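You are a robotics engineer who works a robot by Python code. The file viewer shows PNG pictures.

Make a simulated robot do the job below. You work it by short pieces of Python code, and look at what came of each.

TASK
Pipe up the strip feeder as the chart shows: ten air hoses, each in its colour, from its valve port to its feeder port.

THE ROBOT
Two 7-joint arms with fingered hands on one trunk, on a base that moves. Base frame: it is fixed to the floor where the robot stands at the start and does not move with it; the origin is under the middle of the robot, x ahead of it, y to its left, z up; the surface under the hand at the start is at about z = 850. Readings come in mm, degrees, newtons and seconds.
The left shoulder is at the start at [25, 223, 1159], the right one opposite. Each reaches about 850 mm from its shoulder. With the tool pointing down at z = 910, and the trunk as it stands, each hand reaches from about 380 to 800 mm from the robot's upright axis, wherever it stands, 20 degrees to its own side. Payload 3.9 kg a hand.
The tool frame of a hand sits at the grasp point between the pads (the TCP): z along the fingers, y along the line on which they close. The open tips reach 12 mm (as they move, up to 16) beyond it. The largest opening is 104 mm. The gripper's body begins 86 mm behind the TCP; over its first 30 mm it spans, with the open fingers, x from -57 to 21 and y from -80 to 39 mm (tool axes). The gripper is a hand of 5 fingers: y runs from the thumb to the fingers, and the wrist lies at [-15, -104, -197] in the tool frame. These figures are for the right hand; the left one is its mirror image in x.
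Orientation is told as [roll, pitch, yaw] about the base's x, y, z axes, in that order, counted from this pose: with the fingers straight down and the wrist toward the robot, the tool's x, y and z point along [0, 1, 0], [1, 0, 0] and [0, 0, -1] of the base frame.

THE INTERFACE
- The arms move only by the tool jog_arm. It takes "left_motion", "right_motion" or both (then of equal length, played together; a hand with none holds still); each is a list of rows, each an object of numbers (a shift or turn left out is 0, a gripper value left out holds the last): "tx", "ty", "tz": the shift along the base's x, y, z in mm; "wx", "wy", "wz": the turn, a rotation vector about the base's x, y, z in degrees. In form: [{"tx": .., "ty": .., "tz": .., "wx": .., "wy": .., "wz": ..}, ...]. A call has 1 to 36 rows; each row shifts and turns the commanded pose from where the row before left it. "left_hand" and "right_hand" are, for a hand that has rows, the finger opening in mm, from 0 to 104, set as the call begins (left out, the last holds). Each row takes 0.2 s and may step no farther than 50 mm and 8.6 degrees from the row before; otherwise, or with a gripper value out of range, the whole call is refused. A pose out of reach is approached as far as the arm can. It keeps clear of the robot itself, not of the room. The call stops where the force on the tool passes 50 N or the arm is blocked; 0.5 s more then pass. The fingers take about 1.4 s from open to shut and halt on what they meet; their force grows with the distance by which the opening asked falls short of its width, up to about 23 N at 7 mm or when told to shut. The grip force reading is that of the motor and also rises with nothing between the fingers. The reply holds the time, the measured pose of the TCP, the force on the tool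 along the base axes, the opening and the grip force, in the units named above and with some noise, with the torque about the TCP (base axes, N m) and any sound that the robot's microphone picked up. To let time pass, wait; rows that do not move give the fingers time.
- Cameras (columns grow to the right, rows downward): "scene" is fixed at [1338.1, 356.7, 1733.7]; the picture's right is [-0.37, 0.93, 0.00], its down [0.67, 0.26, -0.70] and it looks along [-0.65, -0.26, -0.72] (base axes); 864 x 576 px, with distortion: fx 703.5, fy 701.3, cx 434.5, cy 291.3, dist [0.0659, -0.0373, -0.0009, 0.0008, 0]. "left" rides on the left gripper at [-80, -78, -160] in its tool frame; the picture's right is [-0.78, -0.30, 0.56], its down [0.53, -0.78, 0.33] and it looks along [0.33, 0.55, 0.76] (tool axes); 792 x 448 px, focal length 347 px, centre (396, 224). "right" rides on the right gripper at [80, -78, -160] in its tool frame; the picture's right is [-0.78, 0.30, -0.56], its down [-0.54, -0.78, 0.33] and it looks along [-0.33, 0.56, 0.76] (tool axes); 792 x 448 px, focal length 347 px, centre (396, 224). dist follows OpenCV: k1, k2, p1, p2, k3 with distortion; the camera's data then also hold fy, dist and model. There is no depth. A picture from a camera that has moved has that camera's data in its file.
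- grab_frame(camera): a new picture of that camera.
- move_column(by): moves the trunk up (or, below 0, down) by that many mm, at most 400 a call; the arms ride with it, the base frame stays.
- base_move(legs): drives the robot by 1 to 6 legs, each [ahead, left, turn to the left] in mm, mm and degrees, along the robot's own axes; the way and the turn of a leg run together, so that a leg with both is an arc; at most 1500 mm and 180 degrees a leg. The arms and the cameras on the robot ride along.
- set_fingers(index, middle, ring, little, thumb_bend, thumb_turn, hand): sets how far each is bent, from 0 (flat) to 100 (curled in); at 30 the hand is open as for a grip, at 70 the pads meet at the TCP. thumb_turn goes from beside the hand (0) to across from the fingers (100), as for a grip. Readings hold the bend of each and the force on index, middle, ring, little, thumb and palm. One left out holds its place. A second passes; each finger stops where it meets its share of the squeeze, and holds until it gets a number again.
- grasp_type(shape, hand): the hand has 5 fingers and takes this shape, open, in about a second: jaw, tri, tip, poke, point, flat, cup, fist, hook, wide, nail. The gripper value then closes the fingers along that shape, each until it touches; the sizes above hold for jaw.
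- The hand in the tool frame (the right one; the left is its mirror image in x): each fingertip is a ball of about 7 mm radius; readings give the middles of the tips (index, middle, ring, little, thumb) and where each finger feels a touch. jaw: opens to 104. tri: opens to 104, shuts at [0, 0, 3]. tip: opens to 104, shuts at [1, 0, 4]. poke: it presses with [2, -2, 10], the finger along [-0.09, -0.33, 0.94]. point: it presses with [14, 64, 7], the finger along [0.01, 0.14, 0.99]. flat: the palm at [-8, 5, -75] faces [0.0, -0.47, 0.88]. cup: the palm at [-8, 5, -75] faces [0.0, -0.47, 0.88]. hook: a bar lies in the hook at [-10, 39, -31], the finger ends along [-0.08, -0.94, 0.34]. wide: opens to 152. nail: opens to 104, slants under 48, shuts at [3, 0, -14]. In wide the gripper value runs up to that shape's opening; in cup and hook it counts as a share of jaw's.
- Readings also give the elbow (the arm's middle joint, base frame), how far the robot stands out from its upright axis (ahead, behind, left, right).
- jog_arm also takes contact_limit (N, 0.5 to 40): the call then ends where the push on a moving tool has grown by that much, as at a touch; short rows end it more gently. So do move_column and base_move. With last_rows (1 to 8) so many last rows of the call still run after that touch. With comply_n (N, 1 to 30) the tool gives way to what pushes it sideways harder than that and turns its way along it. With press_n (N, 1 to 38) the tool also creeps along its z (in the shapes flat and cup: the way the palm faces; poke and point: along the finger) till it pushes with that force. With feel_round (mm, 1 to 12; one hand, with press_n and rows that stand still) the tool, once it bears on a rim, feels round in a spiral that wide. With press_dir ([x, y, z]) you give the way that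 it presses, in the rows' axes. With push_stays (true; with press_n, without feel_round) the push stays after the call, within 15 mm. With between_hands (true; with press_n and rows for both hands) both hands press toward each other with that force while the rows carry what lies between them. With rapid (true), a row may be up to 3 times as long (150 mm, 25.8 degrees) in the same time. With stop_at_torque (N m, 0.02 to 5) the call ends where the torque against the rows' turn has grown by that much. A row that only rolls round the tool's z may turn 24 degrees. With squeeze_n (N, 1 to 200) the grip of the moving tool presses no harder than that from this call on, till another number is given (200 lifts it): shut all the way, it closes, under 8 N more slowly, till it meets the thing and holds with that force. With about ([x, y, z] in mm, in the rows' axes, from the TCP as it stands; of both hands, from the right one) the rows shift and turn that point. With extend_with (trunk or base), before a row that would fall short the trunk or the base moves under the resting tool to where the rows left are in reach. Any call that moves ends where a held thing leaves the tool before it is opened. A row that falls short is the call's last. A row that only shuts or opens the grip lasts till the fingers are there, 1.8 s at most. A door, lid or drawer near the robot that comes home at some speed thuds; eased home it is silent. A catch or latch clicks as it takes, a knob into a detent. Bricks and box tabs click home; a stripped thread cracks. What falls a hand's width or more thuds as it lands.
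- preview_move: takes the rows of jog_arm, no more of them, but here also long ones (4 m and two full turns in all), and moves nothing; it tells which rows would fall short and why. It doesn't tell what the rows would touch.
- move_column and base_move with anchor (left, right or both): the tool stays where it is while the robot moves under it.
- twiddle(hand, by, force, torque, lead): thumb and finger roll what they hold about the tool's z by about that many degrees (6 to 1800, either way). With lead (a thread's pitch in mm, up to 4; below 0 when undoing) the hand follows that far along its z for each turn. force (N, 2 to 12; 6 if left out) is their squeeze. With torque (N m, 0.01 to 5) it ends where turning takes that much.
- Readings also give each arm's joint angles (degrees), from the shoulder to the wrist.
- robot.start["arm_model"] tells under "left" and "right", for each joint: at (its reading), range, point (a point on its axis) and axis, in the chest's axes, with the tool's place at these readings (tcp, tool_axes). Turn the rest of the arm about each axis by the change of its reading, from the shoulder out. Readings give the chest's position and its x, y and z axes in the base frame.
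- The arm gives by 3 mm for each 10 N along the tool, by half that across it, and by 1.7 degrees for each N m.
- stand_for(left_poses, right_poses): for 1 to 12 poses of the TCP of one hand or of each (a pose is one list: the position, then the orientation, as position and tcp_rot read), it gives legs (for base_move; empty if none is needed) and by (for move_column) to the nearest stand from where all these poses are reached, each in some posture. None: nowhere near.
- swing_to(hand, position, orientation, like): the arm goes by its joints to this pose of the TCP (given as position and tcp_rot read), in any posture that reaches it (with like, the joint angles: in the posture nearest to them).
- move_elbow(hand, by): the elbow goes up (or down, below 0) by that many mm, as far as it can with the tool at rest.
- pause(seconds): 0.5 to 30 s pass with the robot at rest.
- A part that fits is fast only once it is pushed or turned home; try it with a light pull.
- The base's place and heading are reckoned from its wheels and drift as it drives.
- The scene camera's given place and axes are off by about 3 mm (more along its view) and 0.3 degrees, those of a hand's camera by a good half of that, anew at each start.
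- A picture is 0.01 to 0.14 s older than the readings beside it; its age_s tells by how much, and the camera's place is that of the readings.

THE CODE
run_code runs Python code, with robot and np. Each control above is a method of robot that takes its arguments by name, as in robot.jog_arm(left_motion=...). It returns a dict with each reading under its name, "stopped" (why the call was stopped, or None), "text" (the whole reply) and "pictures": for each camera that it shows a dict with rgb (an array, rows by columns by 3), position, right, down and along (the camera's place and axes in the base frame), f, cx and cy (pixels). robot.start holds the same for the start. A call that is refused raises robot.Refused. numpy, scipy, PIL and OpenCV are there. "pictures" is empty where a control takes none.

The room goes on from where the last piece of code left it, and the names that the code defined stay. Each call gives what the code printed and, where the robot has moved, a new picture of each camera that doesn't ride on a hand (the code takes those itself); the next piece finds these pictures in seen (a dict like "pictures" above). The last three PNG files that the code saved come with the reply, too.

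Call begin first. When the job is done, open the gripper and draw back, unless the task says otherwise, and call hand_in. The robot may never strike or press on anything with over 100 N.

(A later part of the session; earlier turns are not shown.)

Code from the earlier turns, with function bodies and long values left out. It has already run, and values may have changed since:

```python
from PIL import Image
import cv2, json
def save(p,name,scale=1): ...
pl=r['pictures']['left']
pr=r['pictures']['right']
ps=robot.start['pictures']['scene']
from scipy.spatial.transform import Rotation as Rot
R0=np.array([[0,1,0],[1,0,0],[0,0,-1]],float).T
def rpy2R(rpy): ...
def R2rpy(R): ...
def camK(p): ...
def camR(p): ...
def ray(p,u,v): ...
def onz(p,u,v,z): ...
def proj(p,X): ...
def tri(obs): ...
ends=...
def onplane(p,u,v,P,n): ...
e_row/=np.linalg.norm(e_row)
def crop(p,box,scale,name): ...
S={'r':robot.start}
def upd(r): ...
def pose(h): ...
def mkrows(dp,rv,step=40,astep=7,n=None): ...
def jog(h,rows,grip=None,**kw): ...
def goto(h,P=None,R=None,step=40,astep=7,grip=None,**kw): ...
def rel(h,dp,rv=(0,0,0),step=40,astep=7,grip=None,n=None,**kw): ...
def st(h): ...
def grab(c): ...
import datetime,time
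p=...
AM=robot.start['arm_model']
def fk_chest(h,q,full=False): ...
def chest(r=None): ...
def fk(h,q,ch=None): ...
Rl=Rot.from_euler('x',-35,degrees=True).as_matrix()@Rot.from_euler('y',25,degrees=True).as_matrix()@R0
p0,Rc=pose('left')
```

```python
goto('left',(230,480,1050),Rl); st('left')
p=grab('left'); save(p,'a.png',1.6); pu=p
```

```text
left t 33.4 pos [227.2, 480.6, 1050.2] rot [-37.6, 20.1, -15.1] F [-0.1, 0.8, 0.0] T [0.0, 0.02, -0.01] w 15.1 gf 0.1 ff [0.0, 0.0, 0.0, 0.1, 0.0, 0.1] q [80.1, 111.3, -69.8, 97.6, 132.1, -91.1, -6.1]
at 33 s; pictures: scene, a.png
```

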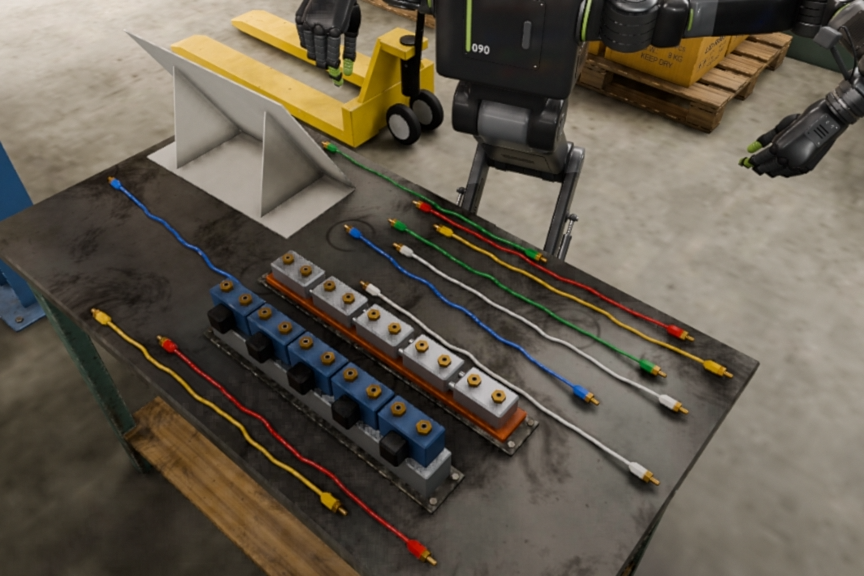

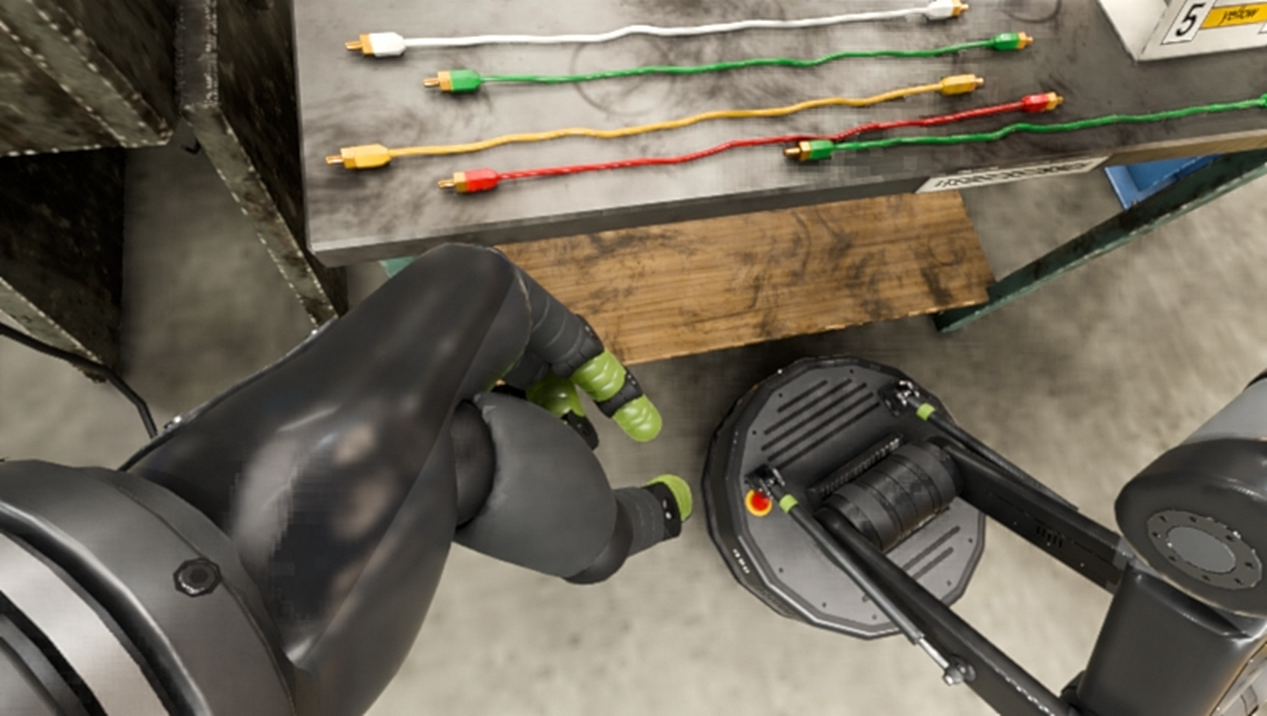

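```python
eu=e_row.copy(); ev=np.array([eu[1],-eu[0],0]); ez=np.array([0,0,1.])
def uv(P): P=np.array(P); return np.array([P@eu,P@ev,P[2]])
def W(u,v,z): return u*eu+v*ev+z*ez
print('foot',uv(onz(pu,941/1.6,331/1.6,0)))
for z in (150,200,250,300): print(z,'shelf',uv(onz(pu,990/1.6,300/1.6,z)),uv(onz(pu,630/1.6,365/1.6,z)),'base',[onz(pu,a/1.6,b/1.6,z)[:2] for a,b in [(820,356),(760,382),(706,450),(880,638),(985,520)]], 'far shelf',uv(onz(ps,247/2,875/2,z)),uv(onz(ps,530/2,1148/2,z)))
print('edge',uv(onz(pu,308/1.6,252/1.6,850)),uv(onz(pu,1100/1.6,155/1.6,850)),uv(onz(ps,1518/2,724/2,850)),uv(onz(ps,720/2,1150/2,850)),uv(onz(ps,0,480/2,850)))
for k,e in ends.items():
    print(k,[uv(onz(ps,u/2,v/2,857)) for u,v in e])
def Rins(h,psi,tilt=45):
    # tool orientation with the plug pointing down; psi = approach azimuth (from +v toward +u); tilt = hand from the vertical
    d=np.cos(np.radians(psi))*ev+np.sin(np.radians(psi))*eu; t=np.radians(tilt)
    z=d*np.sin(t)-ez*np.cos(t); x=d*np.cos(t)+ez*np.sin(t)
    if h=='left': x=-x
    return np.array([x,np.cross(z,x),z]).T
def Rpick(h,psi,tilt=45):
    # plug tip points along azimuth psi
    d=np.cos(np.radians(psi))*ev+np.sin(np.radians(psi))*eu; t=np.radians(tilt)
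    z=d*np.sin(t)-ez*np.cos(t); x=-d*np.cos(t)-ez*np.sin(t)
    if h=='left': x=-x
    return np.array([x,np.cross(z,x),z]).T
def P6(P,R): return [float(a) for a in list(P)+list(R2rpy(R))]
for nm,h,P,R in [('r2 left','left',W(490,870,860),Rpick('left',90,35)),('y2 left','left',W(350,895,860),Rpick('left',90,35)),('y2 right','right',W(-170,900,860),Rpick('right',-90,35)),('v1','left',W(424,780,1000),Rins('left',-45,55)),('v10','left',W(28,780,1000),Rins('left',-45,55))]:
    print(nm,robot.stand_for(**{h+'_poses':[P6(P,R)]})['text'])
```

```text
foot [-488.7  319.2    0. ]
150 shelf [-516.6  338.6  150. ] [359.4 335.6 150. ] base [array([ 249.7, -140.4]), array([266.9,  12.1]), array([204.9, 191.6]), array([-261.1,   91.1]), array([-210. , -244.1])] far shelf [-508.6  895.1  150. ] [ 46.1 897.4 150. ]
200 shelf [-467.1  325.4  200. ] [368.7 322.6 200. ] base [array([ 248.5, -110.2]), array([265. ,  35.3]), array([205.8, 206.6]), array([-238.9,  110.7]), array([-190.1, -209.1])] far shelf [-468.6  903.4  200. ] [ 68.6 905.6 200. ]
250 shelf [-417.7  312.2  250. ] [378.  309.5 250. ] base [array([247.3, -80. ]), array([263. ,  58.5]), array([206.7, 221.6]), array([-216.6,  130.3]), array([-170.2, -174.2])] far shelf [-428.6  911.8  250. ] [ 91.  913.9 250. ]
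300 shelf [-368.2  299.   300. ] [387.3 296.5 300. ] base [array([246.2, -49.8]), array([261.1,  81.7]), array([207.6, 236.6]), array([-194.4,  149.9]), array([-150.3, -139.3])] far shelf [-388.6  920.1  300. ] [113.5 922.2 300. ]
edge [703.4 278.5 850. ] [ -4.  276.9 850. ] [700.5 290.1 850. ] [453.1 938.6 850. ] [-496.1  910.3  850. ]
g1 [array([-263. ,  313.6,  857. ]), array([316.7, 311.3, 857. ])]
r1 [array([ 21.6, 339.7, 857. ]), array([602.5, 319.2, 857. ])]
y1 [array([101.1, 368.6, 857. ]), array([680.2, 349.1, 857. ])]
g2 [array([ 21.4, 410. , 857. ]), array([603.3, 413.8, 857. ])]
w1 [array([ 74.7, 457.6, 857. ]), array([659. , 456.4, 857. ])]
b1 [array([-30.8, 478.7, 857. ]), array([550.4, 526.9, 857. ])]
w2 [array([ 98. , 568.6, 857. ]), array([681. , 588.9, 857. ])]
b2 [array([-505.2,  677.5,  857. ])]
r2 [array([-67. , 869.7, 857. ]), array([518.8, 870.1, 857. ])]
y2 [array([-201.5,  903.7,  857. ]), array([383.8, 894. , 857. ])]
r2 left legs: [[75.0, 150.0, 0.0], [0.0, 0.0, -60.0]]
by: -200.0
y2 left legs: [[75.0, 150.0, 0.0], [0.0, 0.0, -60.0]]
by: -200.0
y2 right legs: [[0.0, -75.0, 0.0], [0.0, 0.0, 30.0]]
by: -200.0
v1 legs: [[75.0, 150.0, 0.0], [0.0, 0.0, -15.0]]
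by: -200.0
v10 legs: [[0.0, 0.0, -30.0]]
by: -100.0
at 33 s; pictures: scene
```

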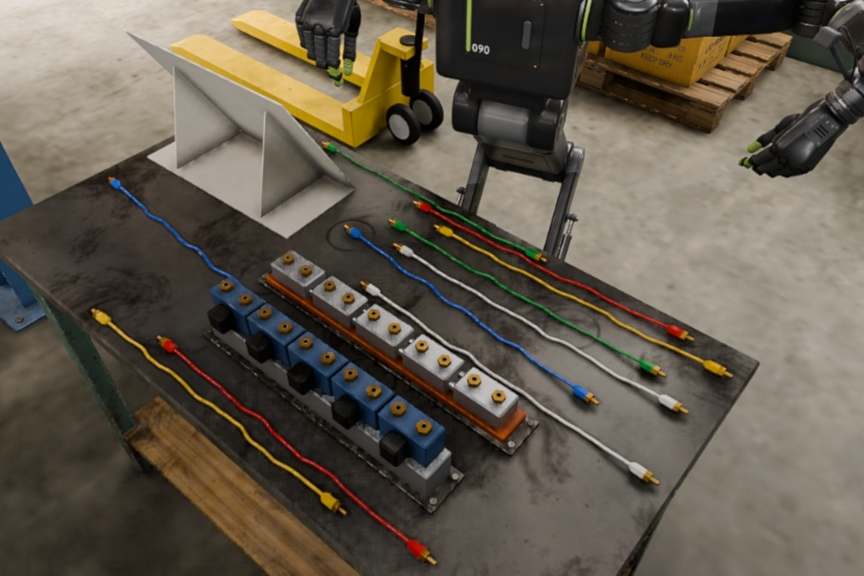

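```python
print('jack',onz(ps,405/1,145,0),onz(ps,352,148,0),'pallet',onz(ps,710,133,0),onz(ps,578,85,0))
print('machine',uv(onz(pu,125/1.6,375/1.6,0)),uv(onz(pu,345/1.6,315/1.6,0)))
goto('left',(430,250,1200),R0); st('left')
def base(): return np.array(S['r']['robot x, y, heading'],float)
def drive(u,v,head,**kw):
    b=base(); d=W(u,v,0)[:2]-b[:2]; a=np.radians(b[2])
    ah=d@[np.cos(a),np.sin(a)]; le=d@[-np.sin(a),np.cos(a)]
    legs=[]
    if np.hypot(ah,le)>5: legs.append([float(ah),float(le),0.0])
    if abs(head-b[2])>0.7: legs.append([0.,0.,float(head-b[2])])
    if not legs: return
    r=upd(robot.base_move(legs=legs,**kw))
    if r['stopped']: print('STOPPED',r['stopped'])
    b=base(); print('base u,v',uv([b[0],b[1],0])[:2],'head',b[2]); return r
HEAD=-18.25
r=drive(230,0,HEAD)
CH=[]
def chinfo():
    c,C=chest(); b=base(); a=np.radians(b[2]); Rb=Rot.from_euler('z',a).as_matrix()
    cl=Rb.T@(c-[b[0],b[1],0]); Cl=Rb.T@C; bow=np.degrees(np.arctan2(-Cl[2,0],Cl[0,0]))
    print('chest local',cl,'bow',round(bow,1),S['r']['trunk travel left (down, up)'],S['r']['stands out']); return cl,bow
CH.append(chinfo())
for i in range(4):
    r=upd(robot.move_column(by=-50)); 
    if r['stopped']: print(r['stopped'])
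    CH.append(chinfo()); print(uv(r['left_position']),r['left_tcp_rot'],uv(r['right_position']),r['right_tcp_rot'])
    if i==1: rel('left',(0,0,80)); rel('right',(0,0,80))
```

```text
jack [-1006.6  -704.5     0. ] [-902.2 -906.2    0. ] pallet [-1566.3   496.1     0. ] [-1764.8  -132.1     0. ]
machine [1375.8  542.6    0. ] [942.2 604.8   0. ]
left t 36.5 pos [433.4, 249.5, 1201.8] rot [-0.2, 0.0, 0.2] F [-0.3, -0.2, 0.0] T [0.01, 0.0, 0.04] w 15.1 gf 0.0 ff [0.1, 0.0, 0.1, 0.0, 0.0, 0.0] q [108.1, 55.1, -60.3, 111.2, 82.3, -104.9, 51.9]
base u,v [229.6   0.7] head -18.3
chest local [ -13.9    0.  1160.8] bow 3.0 [-275.0, 117.0] [523.0, 381.0, 560.0, 472.0]
chest local [  -0.8   -1.6 1108.8] bow 5.8 [-225.0, 167.0] [522.0, 405.0, 548.0, 474.0]
[ 476.1  434.3 1151.6] [0.0, -0.2, -18.2] [  97.1  478.6 1152.2] [-0.1, 0.0, -18.4]
chest local [  18.9   -1.1 1056. ] bow 9.7 [-175.0, 217.0] [522.0, 424.0, 555.0, 474.0]
[ 476.9  432.5 1101.2] [-0.1, 0.1, -18.4] [  98.4  478.4 1101.5] [-0.1, 0.4, -18.4]
chest local [  42.9   -0.4 1000.2] bow 14.6 [-125.0, 267.0] [521.0, 440.0, 546.0, 457.0]
[ 476.6  432.  1132.4] [-0.2, 0.2, -18.3] [  99.2  478.9 1132.5] [0.0, -0.2, -18.4]
chest local [ 70.9  -1.1 941.4] bow 20.3 [-75.0, 317.0] [521.0, 452.0, 550.0, 459.0]
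[ 476.5  432.2 1081.4] [0.1, -0.3, -18.4] [  99.1  479.7 1082. ] [-0.1, -0.1, -18.6]
at 47 s; pictures: scene
```

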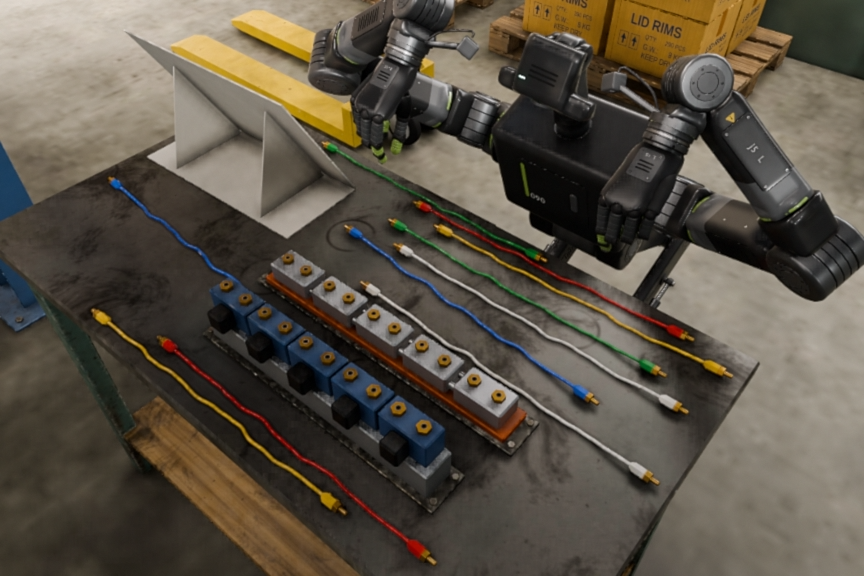

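```python
r=upd(robot.move_column(by=100)); chinfo()
Rdn=Rot.from_euler('z',HEAD,degrees=True).as_matrix()@R0
goto('right',W(0,380,1200),Rdn); st('right')
goto('left',W(480,620,1120),Rdn); st('left')
p1=grab('left'); save(p1,'a.png',2)
goto('left',W(280,620,1120),Rdn); st('left')
p2=grab('left'); save(p2,'b.png',2)
```

```text
chest local [  19.7   -0.  1056.3] bow 9.7 [-175.0, 217.0] [524.0, 423.0, 541.0, 455.0]
right t 50.5 pos [357.3, -119.0, 1201.9] rot [0.1, 0.2, -18.4] F [0.2, 0.0, 0.2] T [0.02, -0.01, 0.02] w 14.6 gf 0.0 ff [0.0, 0.1, 0.0, 0.0, 0.0, 0.0] q [148.8, 52.3, -77.3, 105.8, -76.1, 109.2, -123.3]
left t 52.5 pos [739.3, 260.7, 1116.5] rot [-0.2, -0.2, -18.2] F [0.8, -0.2, 0.3] T [-0.01, -0.01, -0.02] w 15.1 gf 0.0 ff [0.1, 0.0, 0.0, 0.0, 0.1, 0.0] q [122.6, 39.5, -77.0, 73.8, 78.4, -90.5, 33.1]
left t 54.6 pos [676.4, 72.3, 1122.7] rot [-0.1, -0.1, -18.3] F [-0.4, -0.1, 0.3] T [-0.05, 0.0, 0.03] w 15.1 gf 0.1 ff [0.1, 0.0, 0.0, 0.1, 0.0, 0.0] q [123.5, 14.6, -77.6, 65.9, 74.7, -92.8, 49.6]
at 55 s; pictures: scene, a.png, b.png
```

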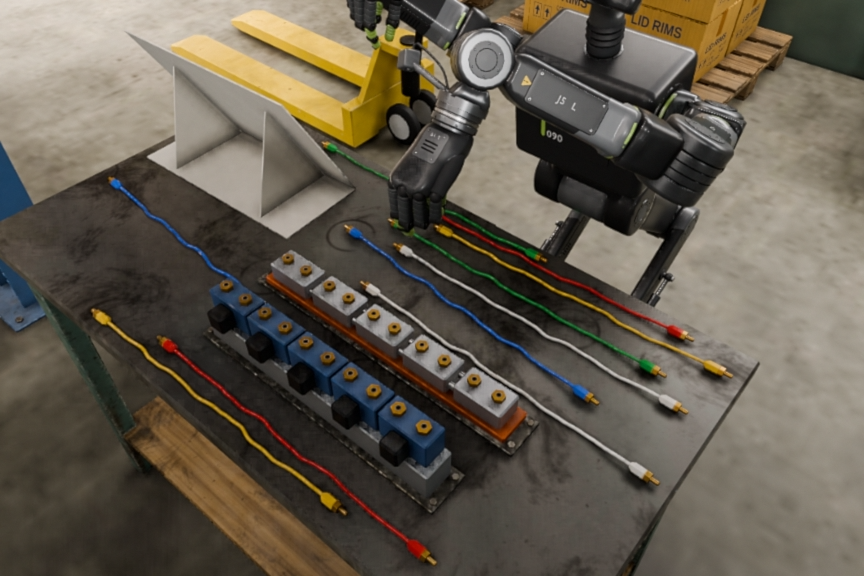

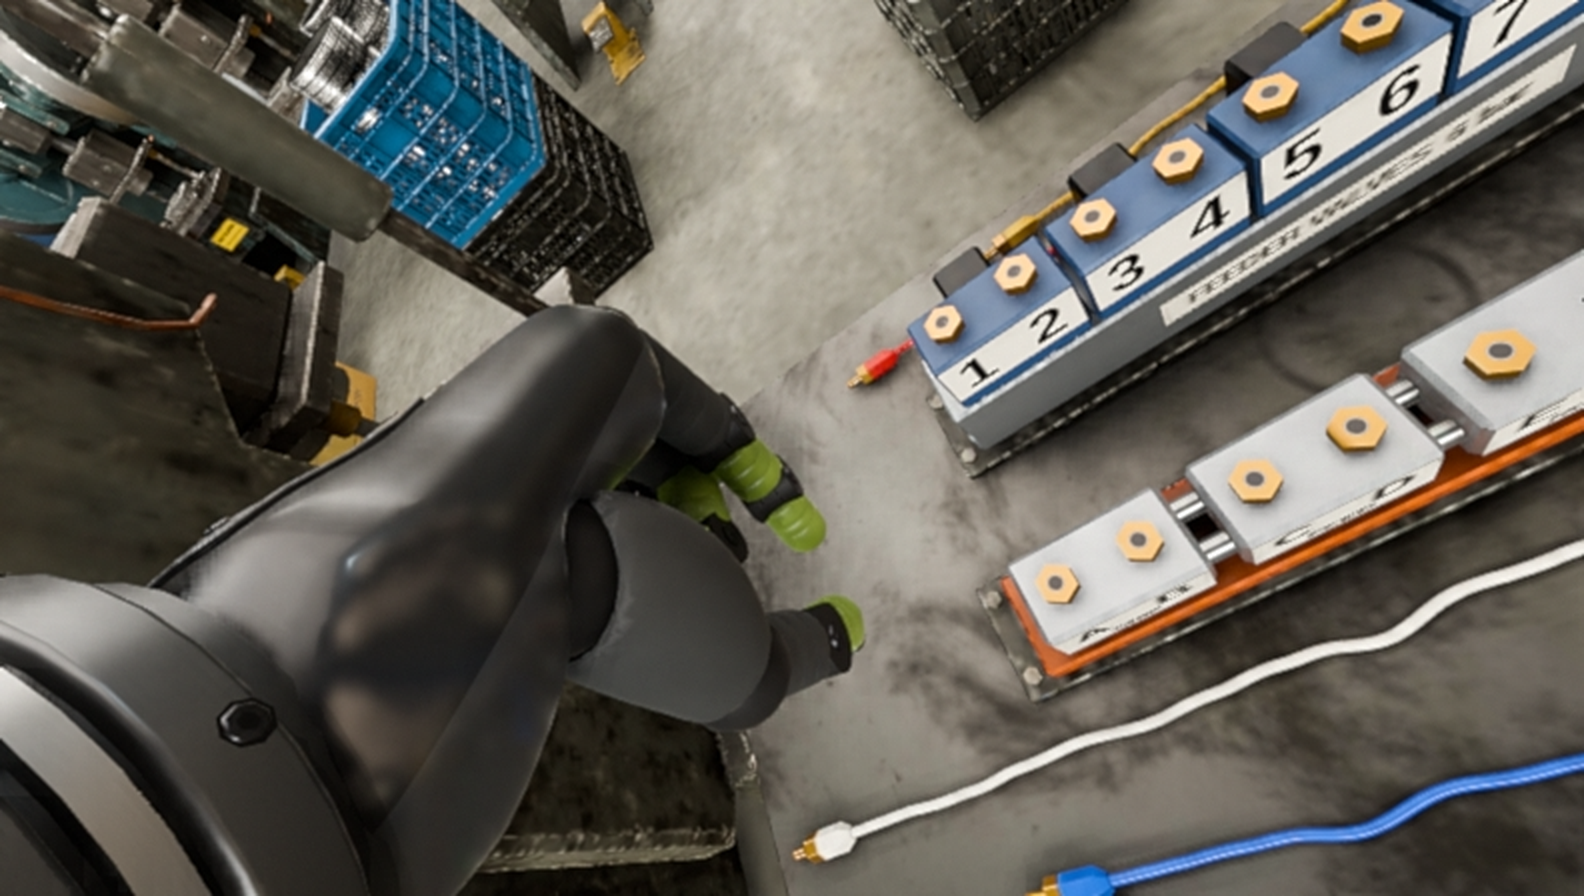

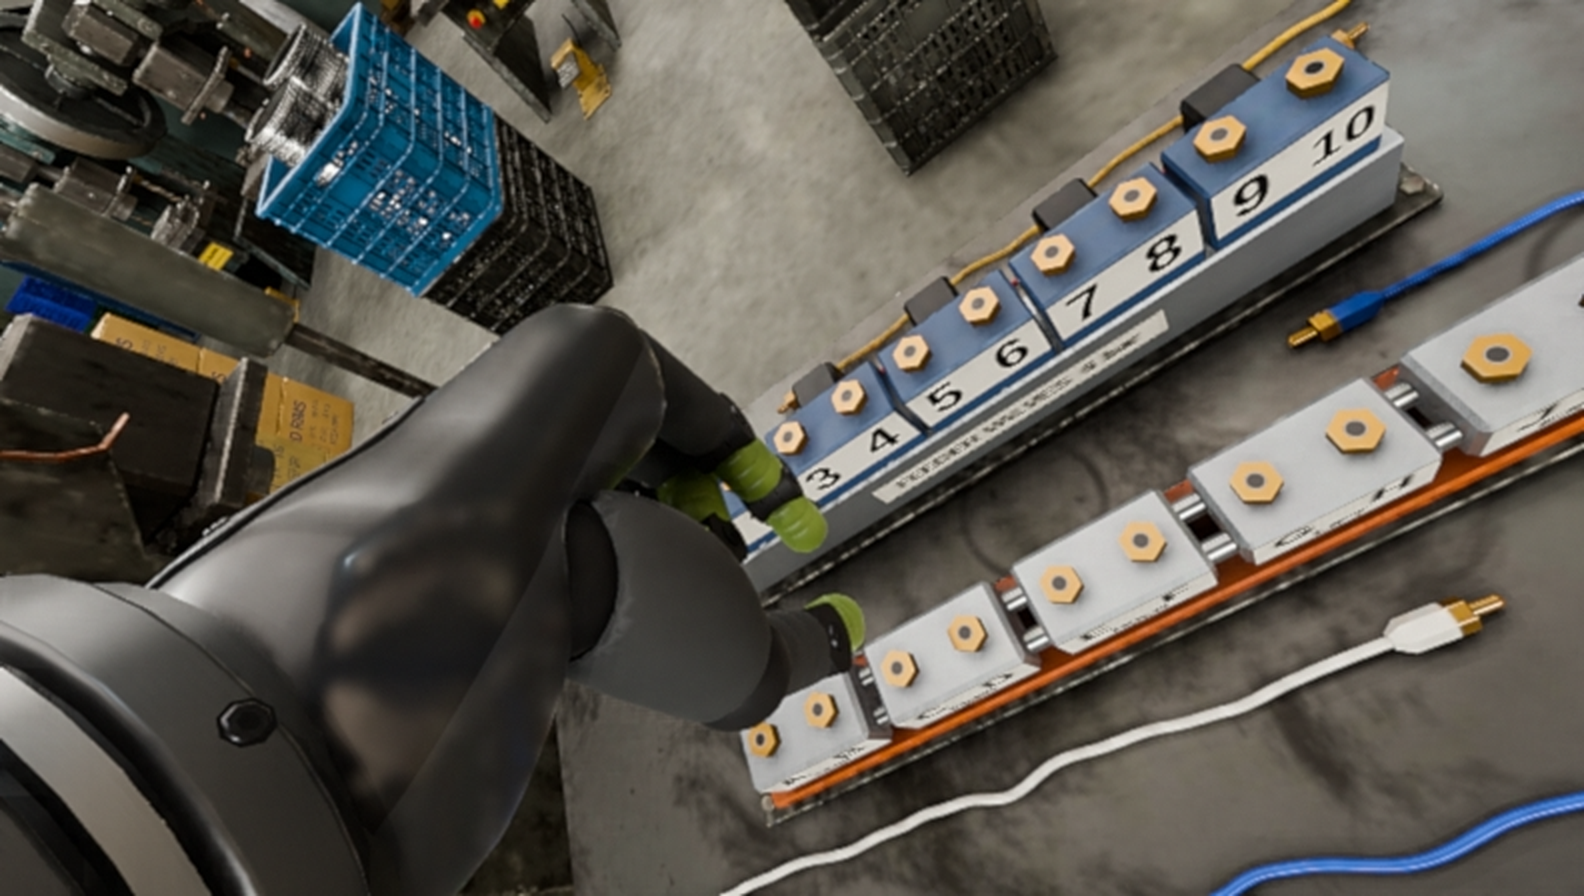

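```python
from scipy.optimize import least_squares
from scipy import ndimage as ndi
def hole(p,u,v,rad=7,dbg=False):
    # centre of the grey disc inside a brass hex near (u,v)
    im=p['rgb']; k=6; x0,y0=int(round(u))-rad*2,int(round(v))-rad*2; n=rad*4+1
    if x0<0 or y0<0 or x0+n>im.shape[1] or y0+n>im.shape[0]: 
        im=np.pad(im,((40,40),(40,40),(0,0)),mode='edge'); c=im[y0+40:y0+40+n,x0+40:x0+40+n]
    else: c=im[y0:y0+n,x0:x0+n]
    if c.shape[:2]!=(n,n): return None
    c=cv2.resize(c,None,fx=k,fy=k,interpolation=cv2.INTER_CUBIC).astype(float)
    br=(c[...,0]>1.35*c[...,2]+8)&(c[...,1]>0.55*c[...,0])&(c[...,1]<0.92*c[...,0])&(c[...,0]>70)
    holes=ndi.binary_fill_holes(br)&~br
    lab,m=ndi.label(holes); best=None
    for i in range(1,m+1):
        ys,xs=np.nonzero(lab==i)
        if len(ys)<k*k*4: continue
        cu=x0+(xs.mean()+.5)/k-.5; cv=y0+(ys.mean()+.5)/k-.5; d=np.hypot(cu-u,cv-v)
        if d<rad*1.2 and (best is None or d<best[0]): best=(d,cu,cv,len(ys)/k/k)
    return None if best is None else np.array(best[1:])
PORT={}
for i in range(10): PORT[str(i+1)]=np.array([424-44*i,780,968.])
for i,n in enumerate('ABCDEFGHJK'): PORT[n]=np.array([449-100*(i//2)-44*(i%2),645,914.])
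def detect(p,rad=7,off=(0,0,0)):
    out={}
    for n,X in PORT.items():
        Xw=W(*(X+off))
        if (Xw-p['position'])@p['along']<50: continue
        u,v=proj(p,Xw)[0]
        if 5<u<p['rgb'].shape[1]-5 and 5<v<p['rgb'].shape[0]-5:
            h=hole(p,u,v,rad)
            if h is not None: out[n]=h
    return out
for nm,p in dict(p1=p1,p2=p2,pl=pl,pr=pr,ps=ps).items():
    d=detect(p,8 if nm in('p1','p2') else 6); print(nm)
    print('  ',{n:list(np.round(uv(onz(p,h[0],h[1],PORT[n][2]))[:2]-PORT[n][:2],1)) for n,h in d.items()}.__repr__().replace('np.float64',''))
for i in range(4):
    r=upd(robot.pause(seconds=0.5)); print(r['left_position'],r['left_tcp_rot'],r['chest position'],r['left_force'],r['robot x, y, heading'], grab('left')['position'])
```

```text
p1
   {'1': [(2.7), (-5.7)], '3': [(1.4), (2.9)], '4': [(0.8), (2.8)], '5': [(0.3), (2.8)], '6': [(-0.3), (2.9)], 'A': [(1.5), (0.8)], 'B': [(0.9), (0.8)], 'C': [(0.2), (0.9)], 'D': [(-0.2), (0.9)], 'E': [(-0.7), (1.0)]}
p2
   {'5': [(2.6), (4.3)], '6': [(1.9), (4.2)], '7': [(1.3), (4.0)], '8': [(0.7), (4.0)], '9': [(-0.0), (3.9)], '10': [(-0.8), (3.9)], 'A': [(3.9), (2.2)], 'B': [(3.3), (1.9)], 'C': [(2.7), (2.0)], 'D': [(2.2), (1.9)], 'E': [(1.4), (1.9)], 'F': [(0.8), (1.8)], 'G': [(0.1), (1.7)], 'H': [(-0.5), (1.6)], 'J': [(-1.2), (1.6)]}
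pl
   {'D': [(0.5), (1.5)], 'F': [(-0.1), (1.5)]}
pr
   {'4': [(4.5), (5.1)], '5': [(3.5), (5.5)], '6': [(2.9), (3.9)], '7': [(2.4), (4.7)], '8': [(1.5), (4.2)], '9': [(1.1), (3.6)], '10': [(0.5), (3.2)], 'C': [(4.0), (2.7)], 'D': [(3.0), (2.2)], 'J': [(0.6), (1.1)]}
ps
   {'1': [(-0.4), (-0.4)], '2': [(-0.5), (-0.6)], '3': [(-0.8), (-0.7)], '4': [(-0.9), (-1.0)], '5': [(-1.2), (-0.9)], '6': [(-1.4), (-1.2)], '7': [(-1.5), (-1.6)], '8': [(-1.8), (-1.7)], '9': [(-2.1), (-2.0)], '10': [(-2.5), (-2.2)], 'A': [(-1.1), (-0.1)], 'B': [(-1.1), (-0.3)], 'C': [(-1.2), (-0.6)], 'D': [(-1.6), (-0.9)], 'E': [(-1.7), (-1.1)], 'F': [(-2.0), (-1.1)], 'G': [(-2.2), (-1.3)], 'H': [(-2.1), (-1.6)]}
[676.5, 72.3, 1122.8] [-0.1, -0.1, -18.2] [89.1, 210.0, 1059.5] [-0.1, -0.5, 0.8] [72.6, 217.7, -18.3] [ 577.3   20.7 1285.5]
[676.4, 72.2, 1122.8] [-0.1, -0.1, -18.2] [89.1, 210.0, 1059.5] [0.3, -0.1, -0.2] [72.6, 217.7, -18.3] [ 577.2   20.7 1285.4]
[676.4, 72.2, 1122.7] [-0.1, -0.1, -18.2] [89.1, 210.0, 1059.5] [0.1, 0.2, 0.4] [72.6, 217.8, -18.3] [ 577.2   20.7 1285.4]
[676.4, 72.2, 1122.7] [-0.1, -0.1, -18.2] [89.1, 210.0, 1059.5] [-1.3, 0.5, -0.5] [72.6, 217.8, -18.3] [ 577.2   20.7 1285.4]
at 57 s; pictures: scene
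```

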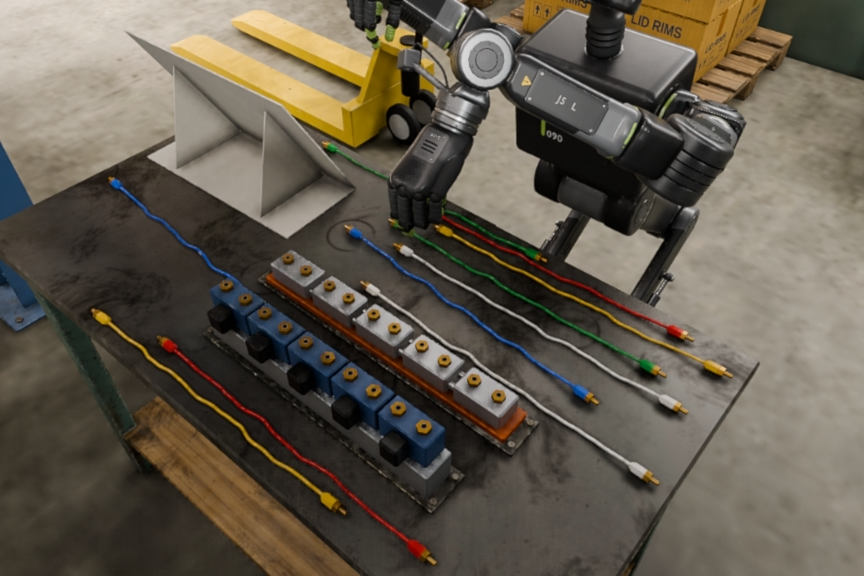

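```python
def _rot(a,t):
    c,s=np.cos(t),np.sin(t);x,y,z=a
    return np.array([[c+x*x*(1-c),x*y*(1-c)-z*s,x*z*(1-c)+y*s],[y*x*(1-c)+z*s,c+y*y*(1-c),y*z*(1-c)-x*s],[z*x*(1-c)-y*s,z*y*(1-c)+x*s,c+z*z*(1-c)]])
AMc={h:dict(ax=np.array([np.array(a)/np.linalg.norm(a) for a in AM[h]['axis']]),pt=np.array(AM[h]['point']),at=np.array(AM[h]['at']),rng=np.array(AM[h]['range']),tcp=np.array(AM[h]['tcp']),T=np.array(AM[h]['tool_axes']).T) for h in AM}
def fk_chest(h,q,full=False):
    m=AMc[h];R=np.eye(3);t=np.zeros(3);pts=np.zeros((7,3));axs=np.zeros((7,3));dq=np.radians(np.array(q)-m['at'])
    for i in range(7):
        a=m['ax'][i];c=m['pt'][i];pts[i]=R@c+t;axs[i]=R@a;Ri=_rot(a,dq[i]);t=R@(c-Ri@c)+t;R=R@Ri
    P=R@m['tcp']+t;RR=R@m['T']
    return (P,RR,pts,axs) if full else (P,RR)
def ik(h,P,R,ch,q0,iters=60,center=0.3):
    c,C=ch;Pc=C.T@(np.array(P)-c);Rc=C.T@R;q=np.array(q0,float);rng=AMc[h]['rng'];mid=rng.mean(1);half=(rng[:,1]-rng[:,0])/2
    for it in range(iters):
        p,r,pts,axs=fk_chest(h,q,True)
        e=np.r_[(Pc-p)/300,cv2.Rodrigues(Rc@r.T)[0].ravel()]
        J=np.vstack([np.cross(axs,p-pts).T/300,axs.T])
        Ji=J.T@np.linalg.inv(J@J.T+1e-3*np.eye(6)); dq=Ji@e
        if it<iters-8:
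            g=-((q-mid)/half)**5*center; dq=dq+(np.eye(7)-Ji@J)@g
        m=np.abs(dq).max()
        if m>0.3: dq*=0.3/m
        q=np.clip(q+np.degrees(dq),rng[:,0],rng[:,1])
    p,r,pts,axs=fk_chest(h,q,True)
    err=np.linalg.norm(Pc-p)+3*np.degrees(np.linalg.norm(cv2.Rodrigues(Rc@r.T)[0]))
    marg=np.minimum(q-rng[:,0],rng[:,1]-q)
    return q,err,marg,(C@pts.T).T+c
COL={0:(-13.9,1160.8,3.0),-50:(-0.8,1108.8,5.8),-100:(19.3,1056.2,9.7),-150:(42.9,1000.2,14.6),-200:(70.9,941.4,20.3),-275:(118,850,29.5)}
def chest_at(u,v,hd,col):
    ks=sorted(COL); x,z,bow=[np.interp(col,ks,[COL[k][i] for k in ks]) for i in range(3)]
    Rb=Rot.from_euler('z',HEAD+hd,degrees=True).as_matrix()
    return W(u,v,0)+Rb@np.array([x,0,z]),Rb@Rot.from_euler('y',bow,degrees=True).as_matrix()
QN={'left':[90.7,64,-55,121.7,75.7,-97.4,51.7],'right':[113.2,40,-84.3,114.9,-103.7,90.7,-105.7]}
SEEDS={'left':[QN['left'],[70,30,-30,90,0,0,0],[70,30,-30,90,-75,60,-120],[70,30,-30,90,100,-40,-40],[70,30,-30,90,-100,40,120]],
       'right':[QN['right'],[70,30,-30,90,0,0,0],[70,30,-30,90,75,-60,100],[70,30,-30,90,-80,40,-40],[70,30,-30,90,100,-40,-120]]}
def show(nm,h,P,R,ch,seeds=None):
    for s in (seeds or SEEDS[h][:1]):
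        q,err,marg,pts=ik(h,P,R,ch,s)
        print(f'{nm:22s} err {err:5.1f} marg {marg.min():5.1f}(j{marg.argmin()+1}) q',np.round(q),'elb',np.round(uv(pts[3])),'wr',np.round(uv(pts[5])))
ch=chest_at(230,0,0,-100)
for tilt in (35,45):
  for P in [(640,450,860),(560,320,860),(300,500,860)]:
    for psi in (90,45,0):
        show(f'pick{P[:2]} {psi} t{tilt}','left',W(*P),Rpick('left',psi,tilt),ch)
for P in [(449,645,945),(5,645,945),(424,780,1000),(200,780,1000),(28,780,1000)]:
    for psi in (-90,-60,-30,0):
        show(f'ins{P[:2]} {psi}','left',W(*P),Rins('left',psi,50),ch)
```

```text
pick(640, 450) 90 t35  err   0.0 marg  13.6(j4) q [ 82.  77. -75. 130.  36. -90.  40.] elb [ 767.  146. 1028.] wr [ 539.  346. 1030.]
pick(640, 450) 45 t35  err   0.0 marg  15.9(j4) q [ 63.  99. -61. 128.  61. -38. -10.] elb [ 779.   38. 1077.] wr [ 643.  305. 1030.]
pick(640, 450) 0 t35   err   0.0 marg  33.5(j5) q [  81.   95.  -76.  106.  131.  -52. -108.] elb [ 780.   50. 1058.] wr [ 744.  349. 1030.]
pick(560, 320) 90 t35  err 121.3 marg   0.0(j4) q [  98.   75.  -96.  144.   39. -112.   64.] elb [ 764.  159. 1046.] wr [ 490.  287. 1022.]
pick(560, 320) 45 t35  err 174.5 marg   0.0(j4) q [ 69. 120. -75. 144.  40. -37.  13.] elb [ 745.  -67. 1130.] wr [ 638.  199. 1033.]
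pick(560, 320) 0 t35   err   0.0 marg   6.7(j4) q [ 98. 116. -94. 137. 120. -46. -95.] elb [ 755.  -69. 1053.] wr [ 664.  219. 1030.]
pick(300, 500) 90 t35  err   0.0 marg  18.4(j6) q [ 120.    7. -115.  103.   68.  -97.   83.] elb [ 474.  368. 1156.] wr [ 199.  396. 1030.]
pick(300, 500) 45 t35  err   0.0 marg  20.3(j4) q [ 98.  31. -93. 124.  38. -85.  39.] elb [ 605.  348. 1043.] wr [ 303.  355. 1030.]
pick(300, 500) 0 t35   err   0.0 marg  22.9(j4) q [ 78.  46. -68. 121.  64. -56. -28.] elb [677. 282. 968.] wr [ 404.  399. 1030.]
pick(640, 450) 90 t45  err   0.0 marg  12.6(j4) q [ 85.  73. -83. 131.  28. -99.  40.] elb [ 759.  172. 1024.] wr [ 511.  346. 1010.]
pick(640, 450) 45 t45  err   0.0 marg  10.6(j4) q [ 61. 100. -64. 133.  36. -37.   5.] elb [ 778.   35. 1080.] wr [ 623.  285. 1010.]
pick(640, 450) 0 t45   err   0.0 marg  30.2(j5) q [  97.  100.  -95.  110.  134.  -43. -119.] elb [ 779.   23. 1050.] wr [ 744.  321. 1010.]
pick(560, 320) 90 t45  err  99.5 marg   0.0(j4) q [ 117.   61. -123.  144.   39. -115.   76.] elb [ 730.  227. 1092.] wr [448. 286. 999.]
pick(560, 320) 45 t45  err 258.5 marg   0.0(j4) q [ 66. 125. -81. 144.  12. -40.  26.] elb [ 730.  -85. 1150.] wr [ 652.  173. 1012.]
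pick(560, 320) 0 t45   err   0.0 marg   4.0(j4) q [ 104.  123. -103.  140.  119.  -41. -107.] elb [ 739. -102. 1034.] wr [ 664.  191. 1010.]
pick(300, 500) 90 t45  err   0.0 marg  14.6(j6) q [ 121.   -0. -119.   99.   70. -100.   80.] elb [ 434.  367. 1158.] wr [ 171.  396. 1010.]
pick(300, 500) 45 t45  err   0.0 marg  19.1(j4) q [100.  27. -98. 125.  30. -91.  40.] elb [ 582.  359. 1048.] wr [ 283.  335. 1010.]
pick(300, 500) 0 t45   err   0.0 marg  17.4(j4) q [ 74.  48. -69. 127.  49. -52. -25.] elb [685. 269. 956.] wr [ 404.  371. 1010.]
ins(449, 645) -90      err   0.0 marg  55.5(j6) q [ 70.  47. -39.  80.  91. -59.  35.] elb [684. 268. 951.] wr [ 610.  541. 1060.]
ins(449, 645) -60      err   0.0 marg  41.2(j4) q [ 69.  53. -47. 103.  50. -57.  91.] elb [705. 245. 958.] wr [ 536.  474. 1060.]
ins(449, 645) -30      err   0.0 marg  24.4(j6) q [ 64.  36. -39. 110.  15. -91. 115.] elb [637. 286. 903.] wr [ 439.  454. 1060.]
ins(449, 645) 0        err   0.0 marg  14.9(j2) q [  53.   -8.  -12.   99.  -46. -100.   96.] elb [402. 296. 830.] wr [ 345.  484. 1060.]
ins(5, 645) -90        err   0.0 marg  20.1(j2) q [ 90.  -3. -71.  62.  53. -45.  85.] elb [ 417.  381. 1004.] wr [ 166.  541. 1060.]
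ins(5, 645) -60        err   0.0 marg  10.9(j2) q [ 86. -12. -68.  66.  18. -72. 121.] elb [365. 367. 984.] wr [  92.  474. 1060.]
ins(5, 645) -30        err 102.5 marg   0.0(j2) q [ 93. -23. -75.  43.  13. -90. 144.] elb [ 306.  350. 1021.] wr [  44.  498. 1055.]
ins(5, 645) 0          err 433.5 marg   0.0(j2) q [115. -23. -71.   2.  19. -69. 146.] elb [ 307.  339. 1137.] wr [ 197.  611. 1211.]
ins(424, 780) -90      err   4.5 marg   9.5(j4) q [101.  15. -31.  12.  81. -67.   3.] elb [ 526.  377. 1074.] wr [ 583.  671. 1114.]
ins(424, 780) -60      err   0.0 marg  53.6(j2) q [ 88.  31. -51.  63.  56. -55.  72.] elb [ 606.  344. 1003.] wr [ 511.  609. 1115.]
ins(424, 780) -30      err   0.0 marg  38.2(j6) q [ 83.  21. -45.  71.  16. -77. 106.] elb [556. 360. 976.] wr [ 414.  589. 1115.]
ins(424, 780) 0        err   0.0 marg  21.8(j6) q [ 85.   1. -35.  54. -17. -93. 121.] elb [447. 379. 982.] wr [ 320.  619. 1115.]
ins(200, 780) -90      err   0.0 marg  17.0(j4) q [ 99.  -2. -46.  19.  80. -52.  25.] elb [ 427.  385. 1062.] wr [ 361.  676. 1115.]
ins(200, 780) -60      err   0.0 marg  28.8(j2) q [ 93.   6. -60.  54.  39. -56.  94.] elb [ 468.  384. 1023.] wr [ 287.  609. 1115.]
ins(200, 780) -30      err   0.0 marg  15.6(j2) q [ 94.  -7. -59.  46.  12. -77. 123.] elb [ 393.  380. 1031.] wr [ 190.  589. 1115.]
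ins(200, 780) 0        err 148.8 marg   0.0(j2) q [105. -23. -67.   2.  11. -82. 142.] elb [ 307.  350. 1087.] wr [ 197.  631. 1112.]
ins(28, 780) -90       err  67.9 marg   0.0(j2) q [102. -23. -57.   2.  85. -41.  31.] elb [ 309.  352. 1072.] wr [ 198.  634. 1078.]
ins(28, 780) -60       err 135.2 marg   0.0(j2) q [105. -23. -76.   2.  54. -40.  91.] elb [ 306.  350. 1083.] wr [ 196.  631. 1107.]
ins(28, 780) -30       err 206.1 marg   3.1(j2) q [103. -20. -72.  19.  20. -72. 133.] elb [ 323.  359. 1072.] wr [ 152.  606. 1110.]
ins(28, 780) 0         err 393.4 marg   0.0(j2) q [105. -23. -74.   2.  16. -93. 151.] elb [ 306.  350. 1084.] wr [ 196.  631. 1109.]
at 57 s; pictures: none, as the robot has not moved
```

```python
print('machine handle',uv(tri([(p1,375/2,215/2),(p2,280/2,325/2)])[0]),uv(tri([(p1,212/2,298/2),(p2,123/2,415/2)])[0]),uv(tri([(p1,328/2,262/2),(p2,252/2,360/2)])[0]))
OFF=np.zeros(3)  # offset of the table model in the (drifting) base frame, u v z
def boxd(P,lo,hi):
    d=np.maximum(np.array(lo)-P,P-np.array(hi)); return np.linalg.norm(np.maximum(d,0))+min(d.max(),0)
def chartd(P):
    n=np.array([-263,145.]);n/=np.linalg.norm(n)
    d=np.array([P[0]+98,-525-P[0],(np.array([P[1]-379,P[2]-850])@n),P[1]-570,P[2]-1115,379-P[1]])
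    return max(d.max(),0) if (d>0).sum()<=1 else max(d.max(),np.linalg.norm(np.maximum(d[[0,1]],0).tolist()+[max(d[2:].max(),0)]))
def envd(Pw):
    P=uv(Pw)-OFF
    return min((boxd(P,(-545,278,810),(704,940,850)),'table'),(boxd(P,(-25,615,850),(480,675,917)),'feeder'),(boxd(P,(0,755,850),(450,835,972)),'valves'),(chartd(P),'chart'))
def body(h,q,ch):
    c,C=ch; P,R,pts,axs=fk_chest(h,q,True); pts=(C@pts.T).T+c; P=c+C@P; R=C@R; s=1 if h=='right' else -1
    B=[('upper',pts[1]+(pts[3]-pts[1])*t,55) for t in (0.3,.6,.8)]+[('elbow',pts[3],62)]+[('fore',pts[3]+(pts[5]-pts[3])*t,50) for t in (.25,.5,.75)]+[('wrist',pts[5],52)]
    B+=[('cam',P+R@np.array([80*s,-78,-160]),28),('palm',P+R@np.array([-17*s,-25,-105]),42),('cuff',P+R@np.array([-15*s,-65,-150]),40)]
    return B
def clear(h,q=None,ch=None):
    q=S['r'][h+'_joint angles'] if q is None else q
    return min((round(envd(P)[0]-r),n,envd(P)[1]) for n,P,r in body(h,q,ch or chest()))
def sim(h,P,R,q=None,p0R=None,verbose=True):
    q=np.array(S['r'][h+'_joint angles']) if q is None else q; ch=chest(); p0,Rc=p0R or pose(h)
    rv=Rot.from_matrix(R@Rc.T).as_rotvec(); n=int(max(2,np.linalg.norm(P-p0)/50,np.degrees(np.linalg.norm(rv))/10)); worst=(999,);me=0;mm=999
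    for t in np.linspace(0,1,n+1)[1:]:
        q,err,marg,pts=ik(h,p0+(P-p0)*t,Rot.from_rotvec(rv*t).as_matrix()@Rc,ch,q,iters=14,center=0.15)
        worst=min(worst,clear(h,q,ch)); me=max(me,err); mm=min(mm,marg.min())
    if verbose: print('sim err %.0f marg %.0f'%(me,mm),worst,np.round(q))
    return q,me,worst
def move(h,P=None,R=None,step=40,astep=7,chunk=6,minc=12,grip=None,quiet=True,**kw):
    p0,Rc=pose(h); P=p0 if P is None else np.array(P,float); R=Rc if R is None else R
    rows=mkrows(P-p0,Rot.from_matrix(R@Rc.T).as_rotvec(degrees=True),step,astep)
    for i in range(0,len(rows),chunk):
        r=jog(h,rows[i:i+chunk],grip,**kw)
        if r['stopped']: raise RuntimeError('stopped '+str(r['stopped']))
        c=clear(h)
        if c[0]<minc: raise RuntimeError('clearance %s'%(c,))
    p1_,R1=pose(h); e=np.linalg.norm(p1_-P); ea=np.degrees(Rot.from_matrix(R@R1.T).magnitude())
    if e>8 or ea>3: st(h); raise RuntimeError('fell short %.0f mm %.1f deg'%(e,ea))
    if not quiet: st(h); print(c)
    return r
def hole(p,u,v,rad=7):
    im=np.pad(p['rgb'],((60,60),(60,60),(0,0)),mode='edge'); k=6; x0,y0=int(round(u))-rad*2,int(round(v))-rad*2; n=rad*4+1
    c=im[y0+60:y0+60+n,x0+60:x0+60+n]
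    if c.shape[:2]!=(n,n): return None
    c=cv2.resize(c.astype(np.float32),None,fx=k,fy=k,interpolation=cv2.INTER_CUBIC)
    ch=(c[...,0]+c[...,1])/2*0+c[...,0]-c[...,2]
    ok=(c[...,1]>0.5*c[...,0])
    hi=np.percentile(np.where(ok,ch,0),93)
    if hi<35: return None
    br=(ch>0.55*hi)&ok
    lab,m=ndi.label(ndi.binary_fill_holes(br)&~br); best=None
    for i in range(1,m+1):
        ys,xs=np.nonzero(lab==i)
        if len(ys)<k*k*5: continue
        cu=x0+(xs.mean()+.5)/k-.5; cv=y0+(ys.mean()+.5)/k-.5; d=np.hypot(cu-u,cv-v)
        if d<rad*1.2 and (best is None or d<best[0]): best=(d,cu,cv)
    return None if best is None else np.array(best[1:])
for n in PORT: PORT[n][2]+=3
views=[('left',p1,None),('left',p2,None)]
def snap(h):
    p=grab(h); p['tool']=pose(h); p['hand']=h; return p
cal=[]
print(clear('left'),clear('right'))
for P,R in [(W(400,560,1080),Rdn),(W(420,640,1060),Rins('left',-60,50)),(W(300,640,1020),Rins('left',-75,45)),(W(330,720,1080),Rins('left',-45,50)),(W(450,600,1000),Rins('left',-80,25))]:
    q,e,w=sim('left',P,R)
    move('left',P,R,quiet=False); p=snap('left'); cal.append(p); print(list(detect(p,9).keys()))
save(cal[1],'a.png',1.5); save(cal[2],'b.png',1.5)
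```

```text
machine handle [ 875.2 1302.5 1041.7] [ 986.5 1197.7 1129.8] [1014.4 1373.4 1020. ]
(223, 'upper', 'table') (217, 'palm', 'chart')
sim err 0 marg 23 (222, 'upper', 'table') [122.  40. -80.  94.  79. -91.  53.]
left t 58.0 pos [657.8, 205.0, 1078.2] rot [-0.1, -0.1, -18.2] F [-0.3, 0.1, 0.2] T [-0.02, -0.04, -0.01] w 15.1 gf 0.0 ff [0.0, 0.1, 0.1, 0.1, 0.0, 0.1] q [117.8, 39.7, -75.0, 94.8, 76.0, -94.0, 52.8]
(214, 'upper', 'table')
['1', '2', '3', '4', '5', '6', 'A', 'B', 'C', 'D', 'E', 'F', 'G']
sim err 0 marg 28 (153, 'elbow', 'table') [100.  54. -69. 101.  63. -61.  98.]
left t 61.4 pos [739.3, 198.2, 1061.0] rot [-50.0, 0.3, 11.5] F [-0.3, -0.2, 1.2] T [-0.03, 0.01, 0.0] w 15.1 gf 0.0 ff [0.0, 0.2, 0.0, 0.0, 0.0, 0.0] q [97.1, 53.1, -65.4, 100.8, 62.1, -62.2, 97.3]
(149, 'elbow', 'table')
['1', '2', '3', '4', '5', '6', '8', '9', '10', 'C', 'D', 'E', 'F']
sim err 0 marg 45 (125, 'palm', 'feeder') [ 95.  39. -68.  95.  63. -60.  89.]
left t 62.9 pos [701.5, 86.0, 1022.6] rot [-44.7, -0.3, -3.0] F [0.2, 0.0, -1.1] T [0.01, 0.01, -0.01] w 15.1 gf 0.0 ff [0.0, 0.1, 0.1, 0.0, 0.0, 0.1] q [97.2, 39.5, -68.4, 96.1, 63.4, -61.0, 89.5]
(128, 'palm', 'feeder')
['1', '3', '4', '5', '6', '7', '8', '10', 'E', 'F', 'G', 'H', 'J', 'K']
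sim err 0 marg 40 (143, 'palm', 'feeder') [103.  28. -68.  82.  44. -75. 114.]
left t 64.3 pos [785.0, 87.1, 1077.6] rot [-50.1, 0.2, 26.4] F [0.0, -0.6, 0.1] T [-0.03, -0.01, -0.02] w 15.1 gf 0.1 ff [0.1, 0.0, 0.0, 0.1, 0.0, 0.1] q [103.7, 28.4, -70.2, 82.7, 44.6, -74.2, 114.9]
(159, 'palm', 'valves')
['3', '4', '5', '6', '7', '8']
sim err 0 marg 43 (138, 'palm', 'feeder') [100.  55. -69.  98.  76. -71.  62.]
left t 66.9 pos [713.8, 239.0, 1001.0] rot [-25.3, -0.3, -8.5] F [0.3, -0.2, -0.1] T [0.0, -0.03, -0.02] w 15.1 gf 0.1 ff [0.0, 0.0, 0.1, 0.0, 0.0, 0.0] q [99.8, 54.6, -68.3, 97.2, 76.0, -71.0, 61.2]
(138, 'palm', 'feeder')
['1', '2', '3', '4', '5', '6', 'A', 'B', 'C', 'D', 'E', 'F']
at 67 s; pictures: scene, a.png, b.png
```

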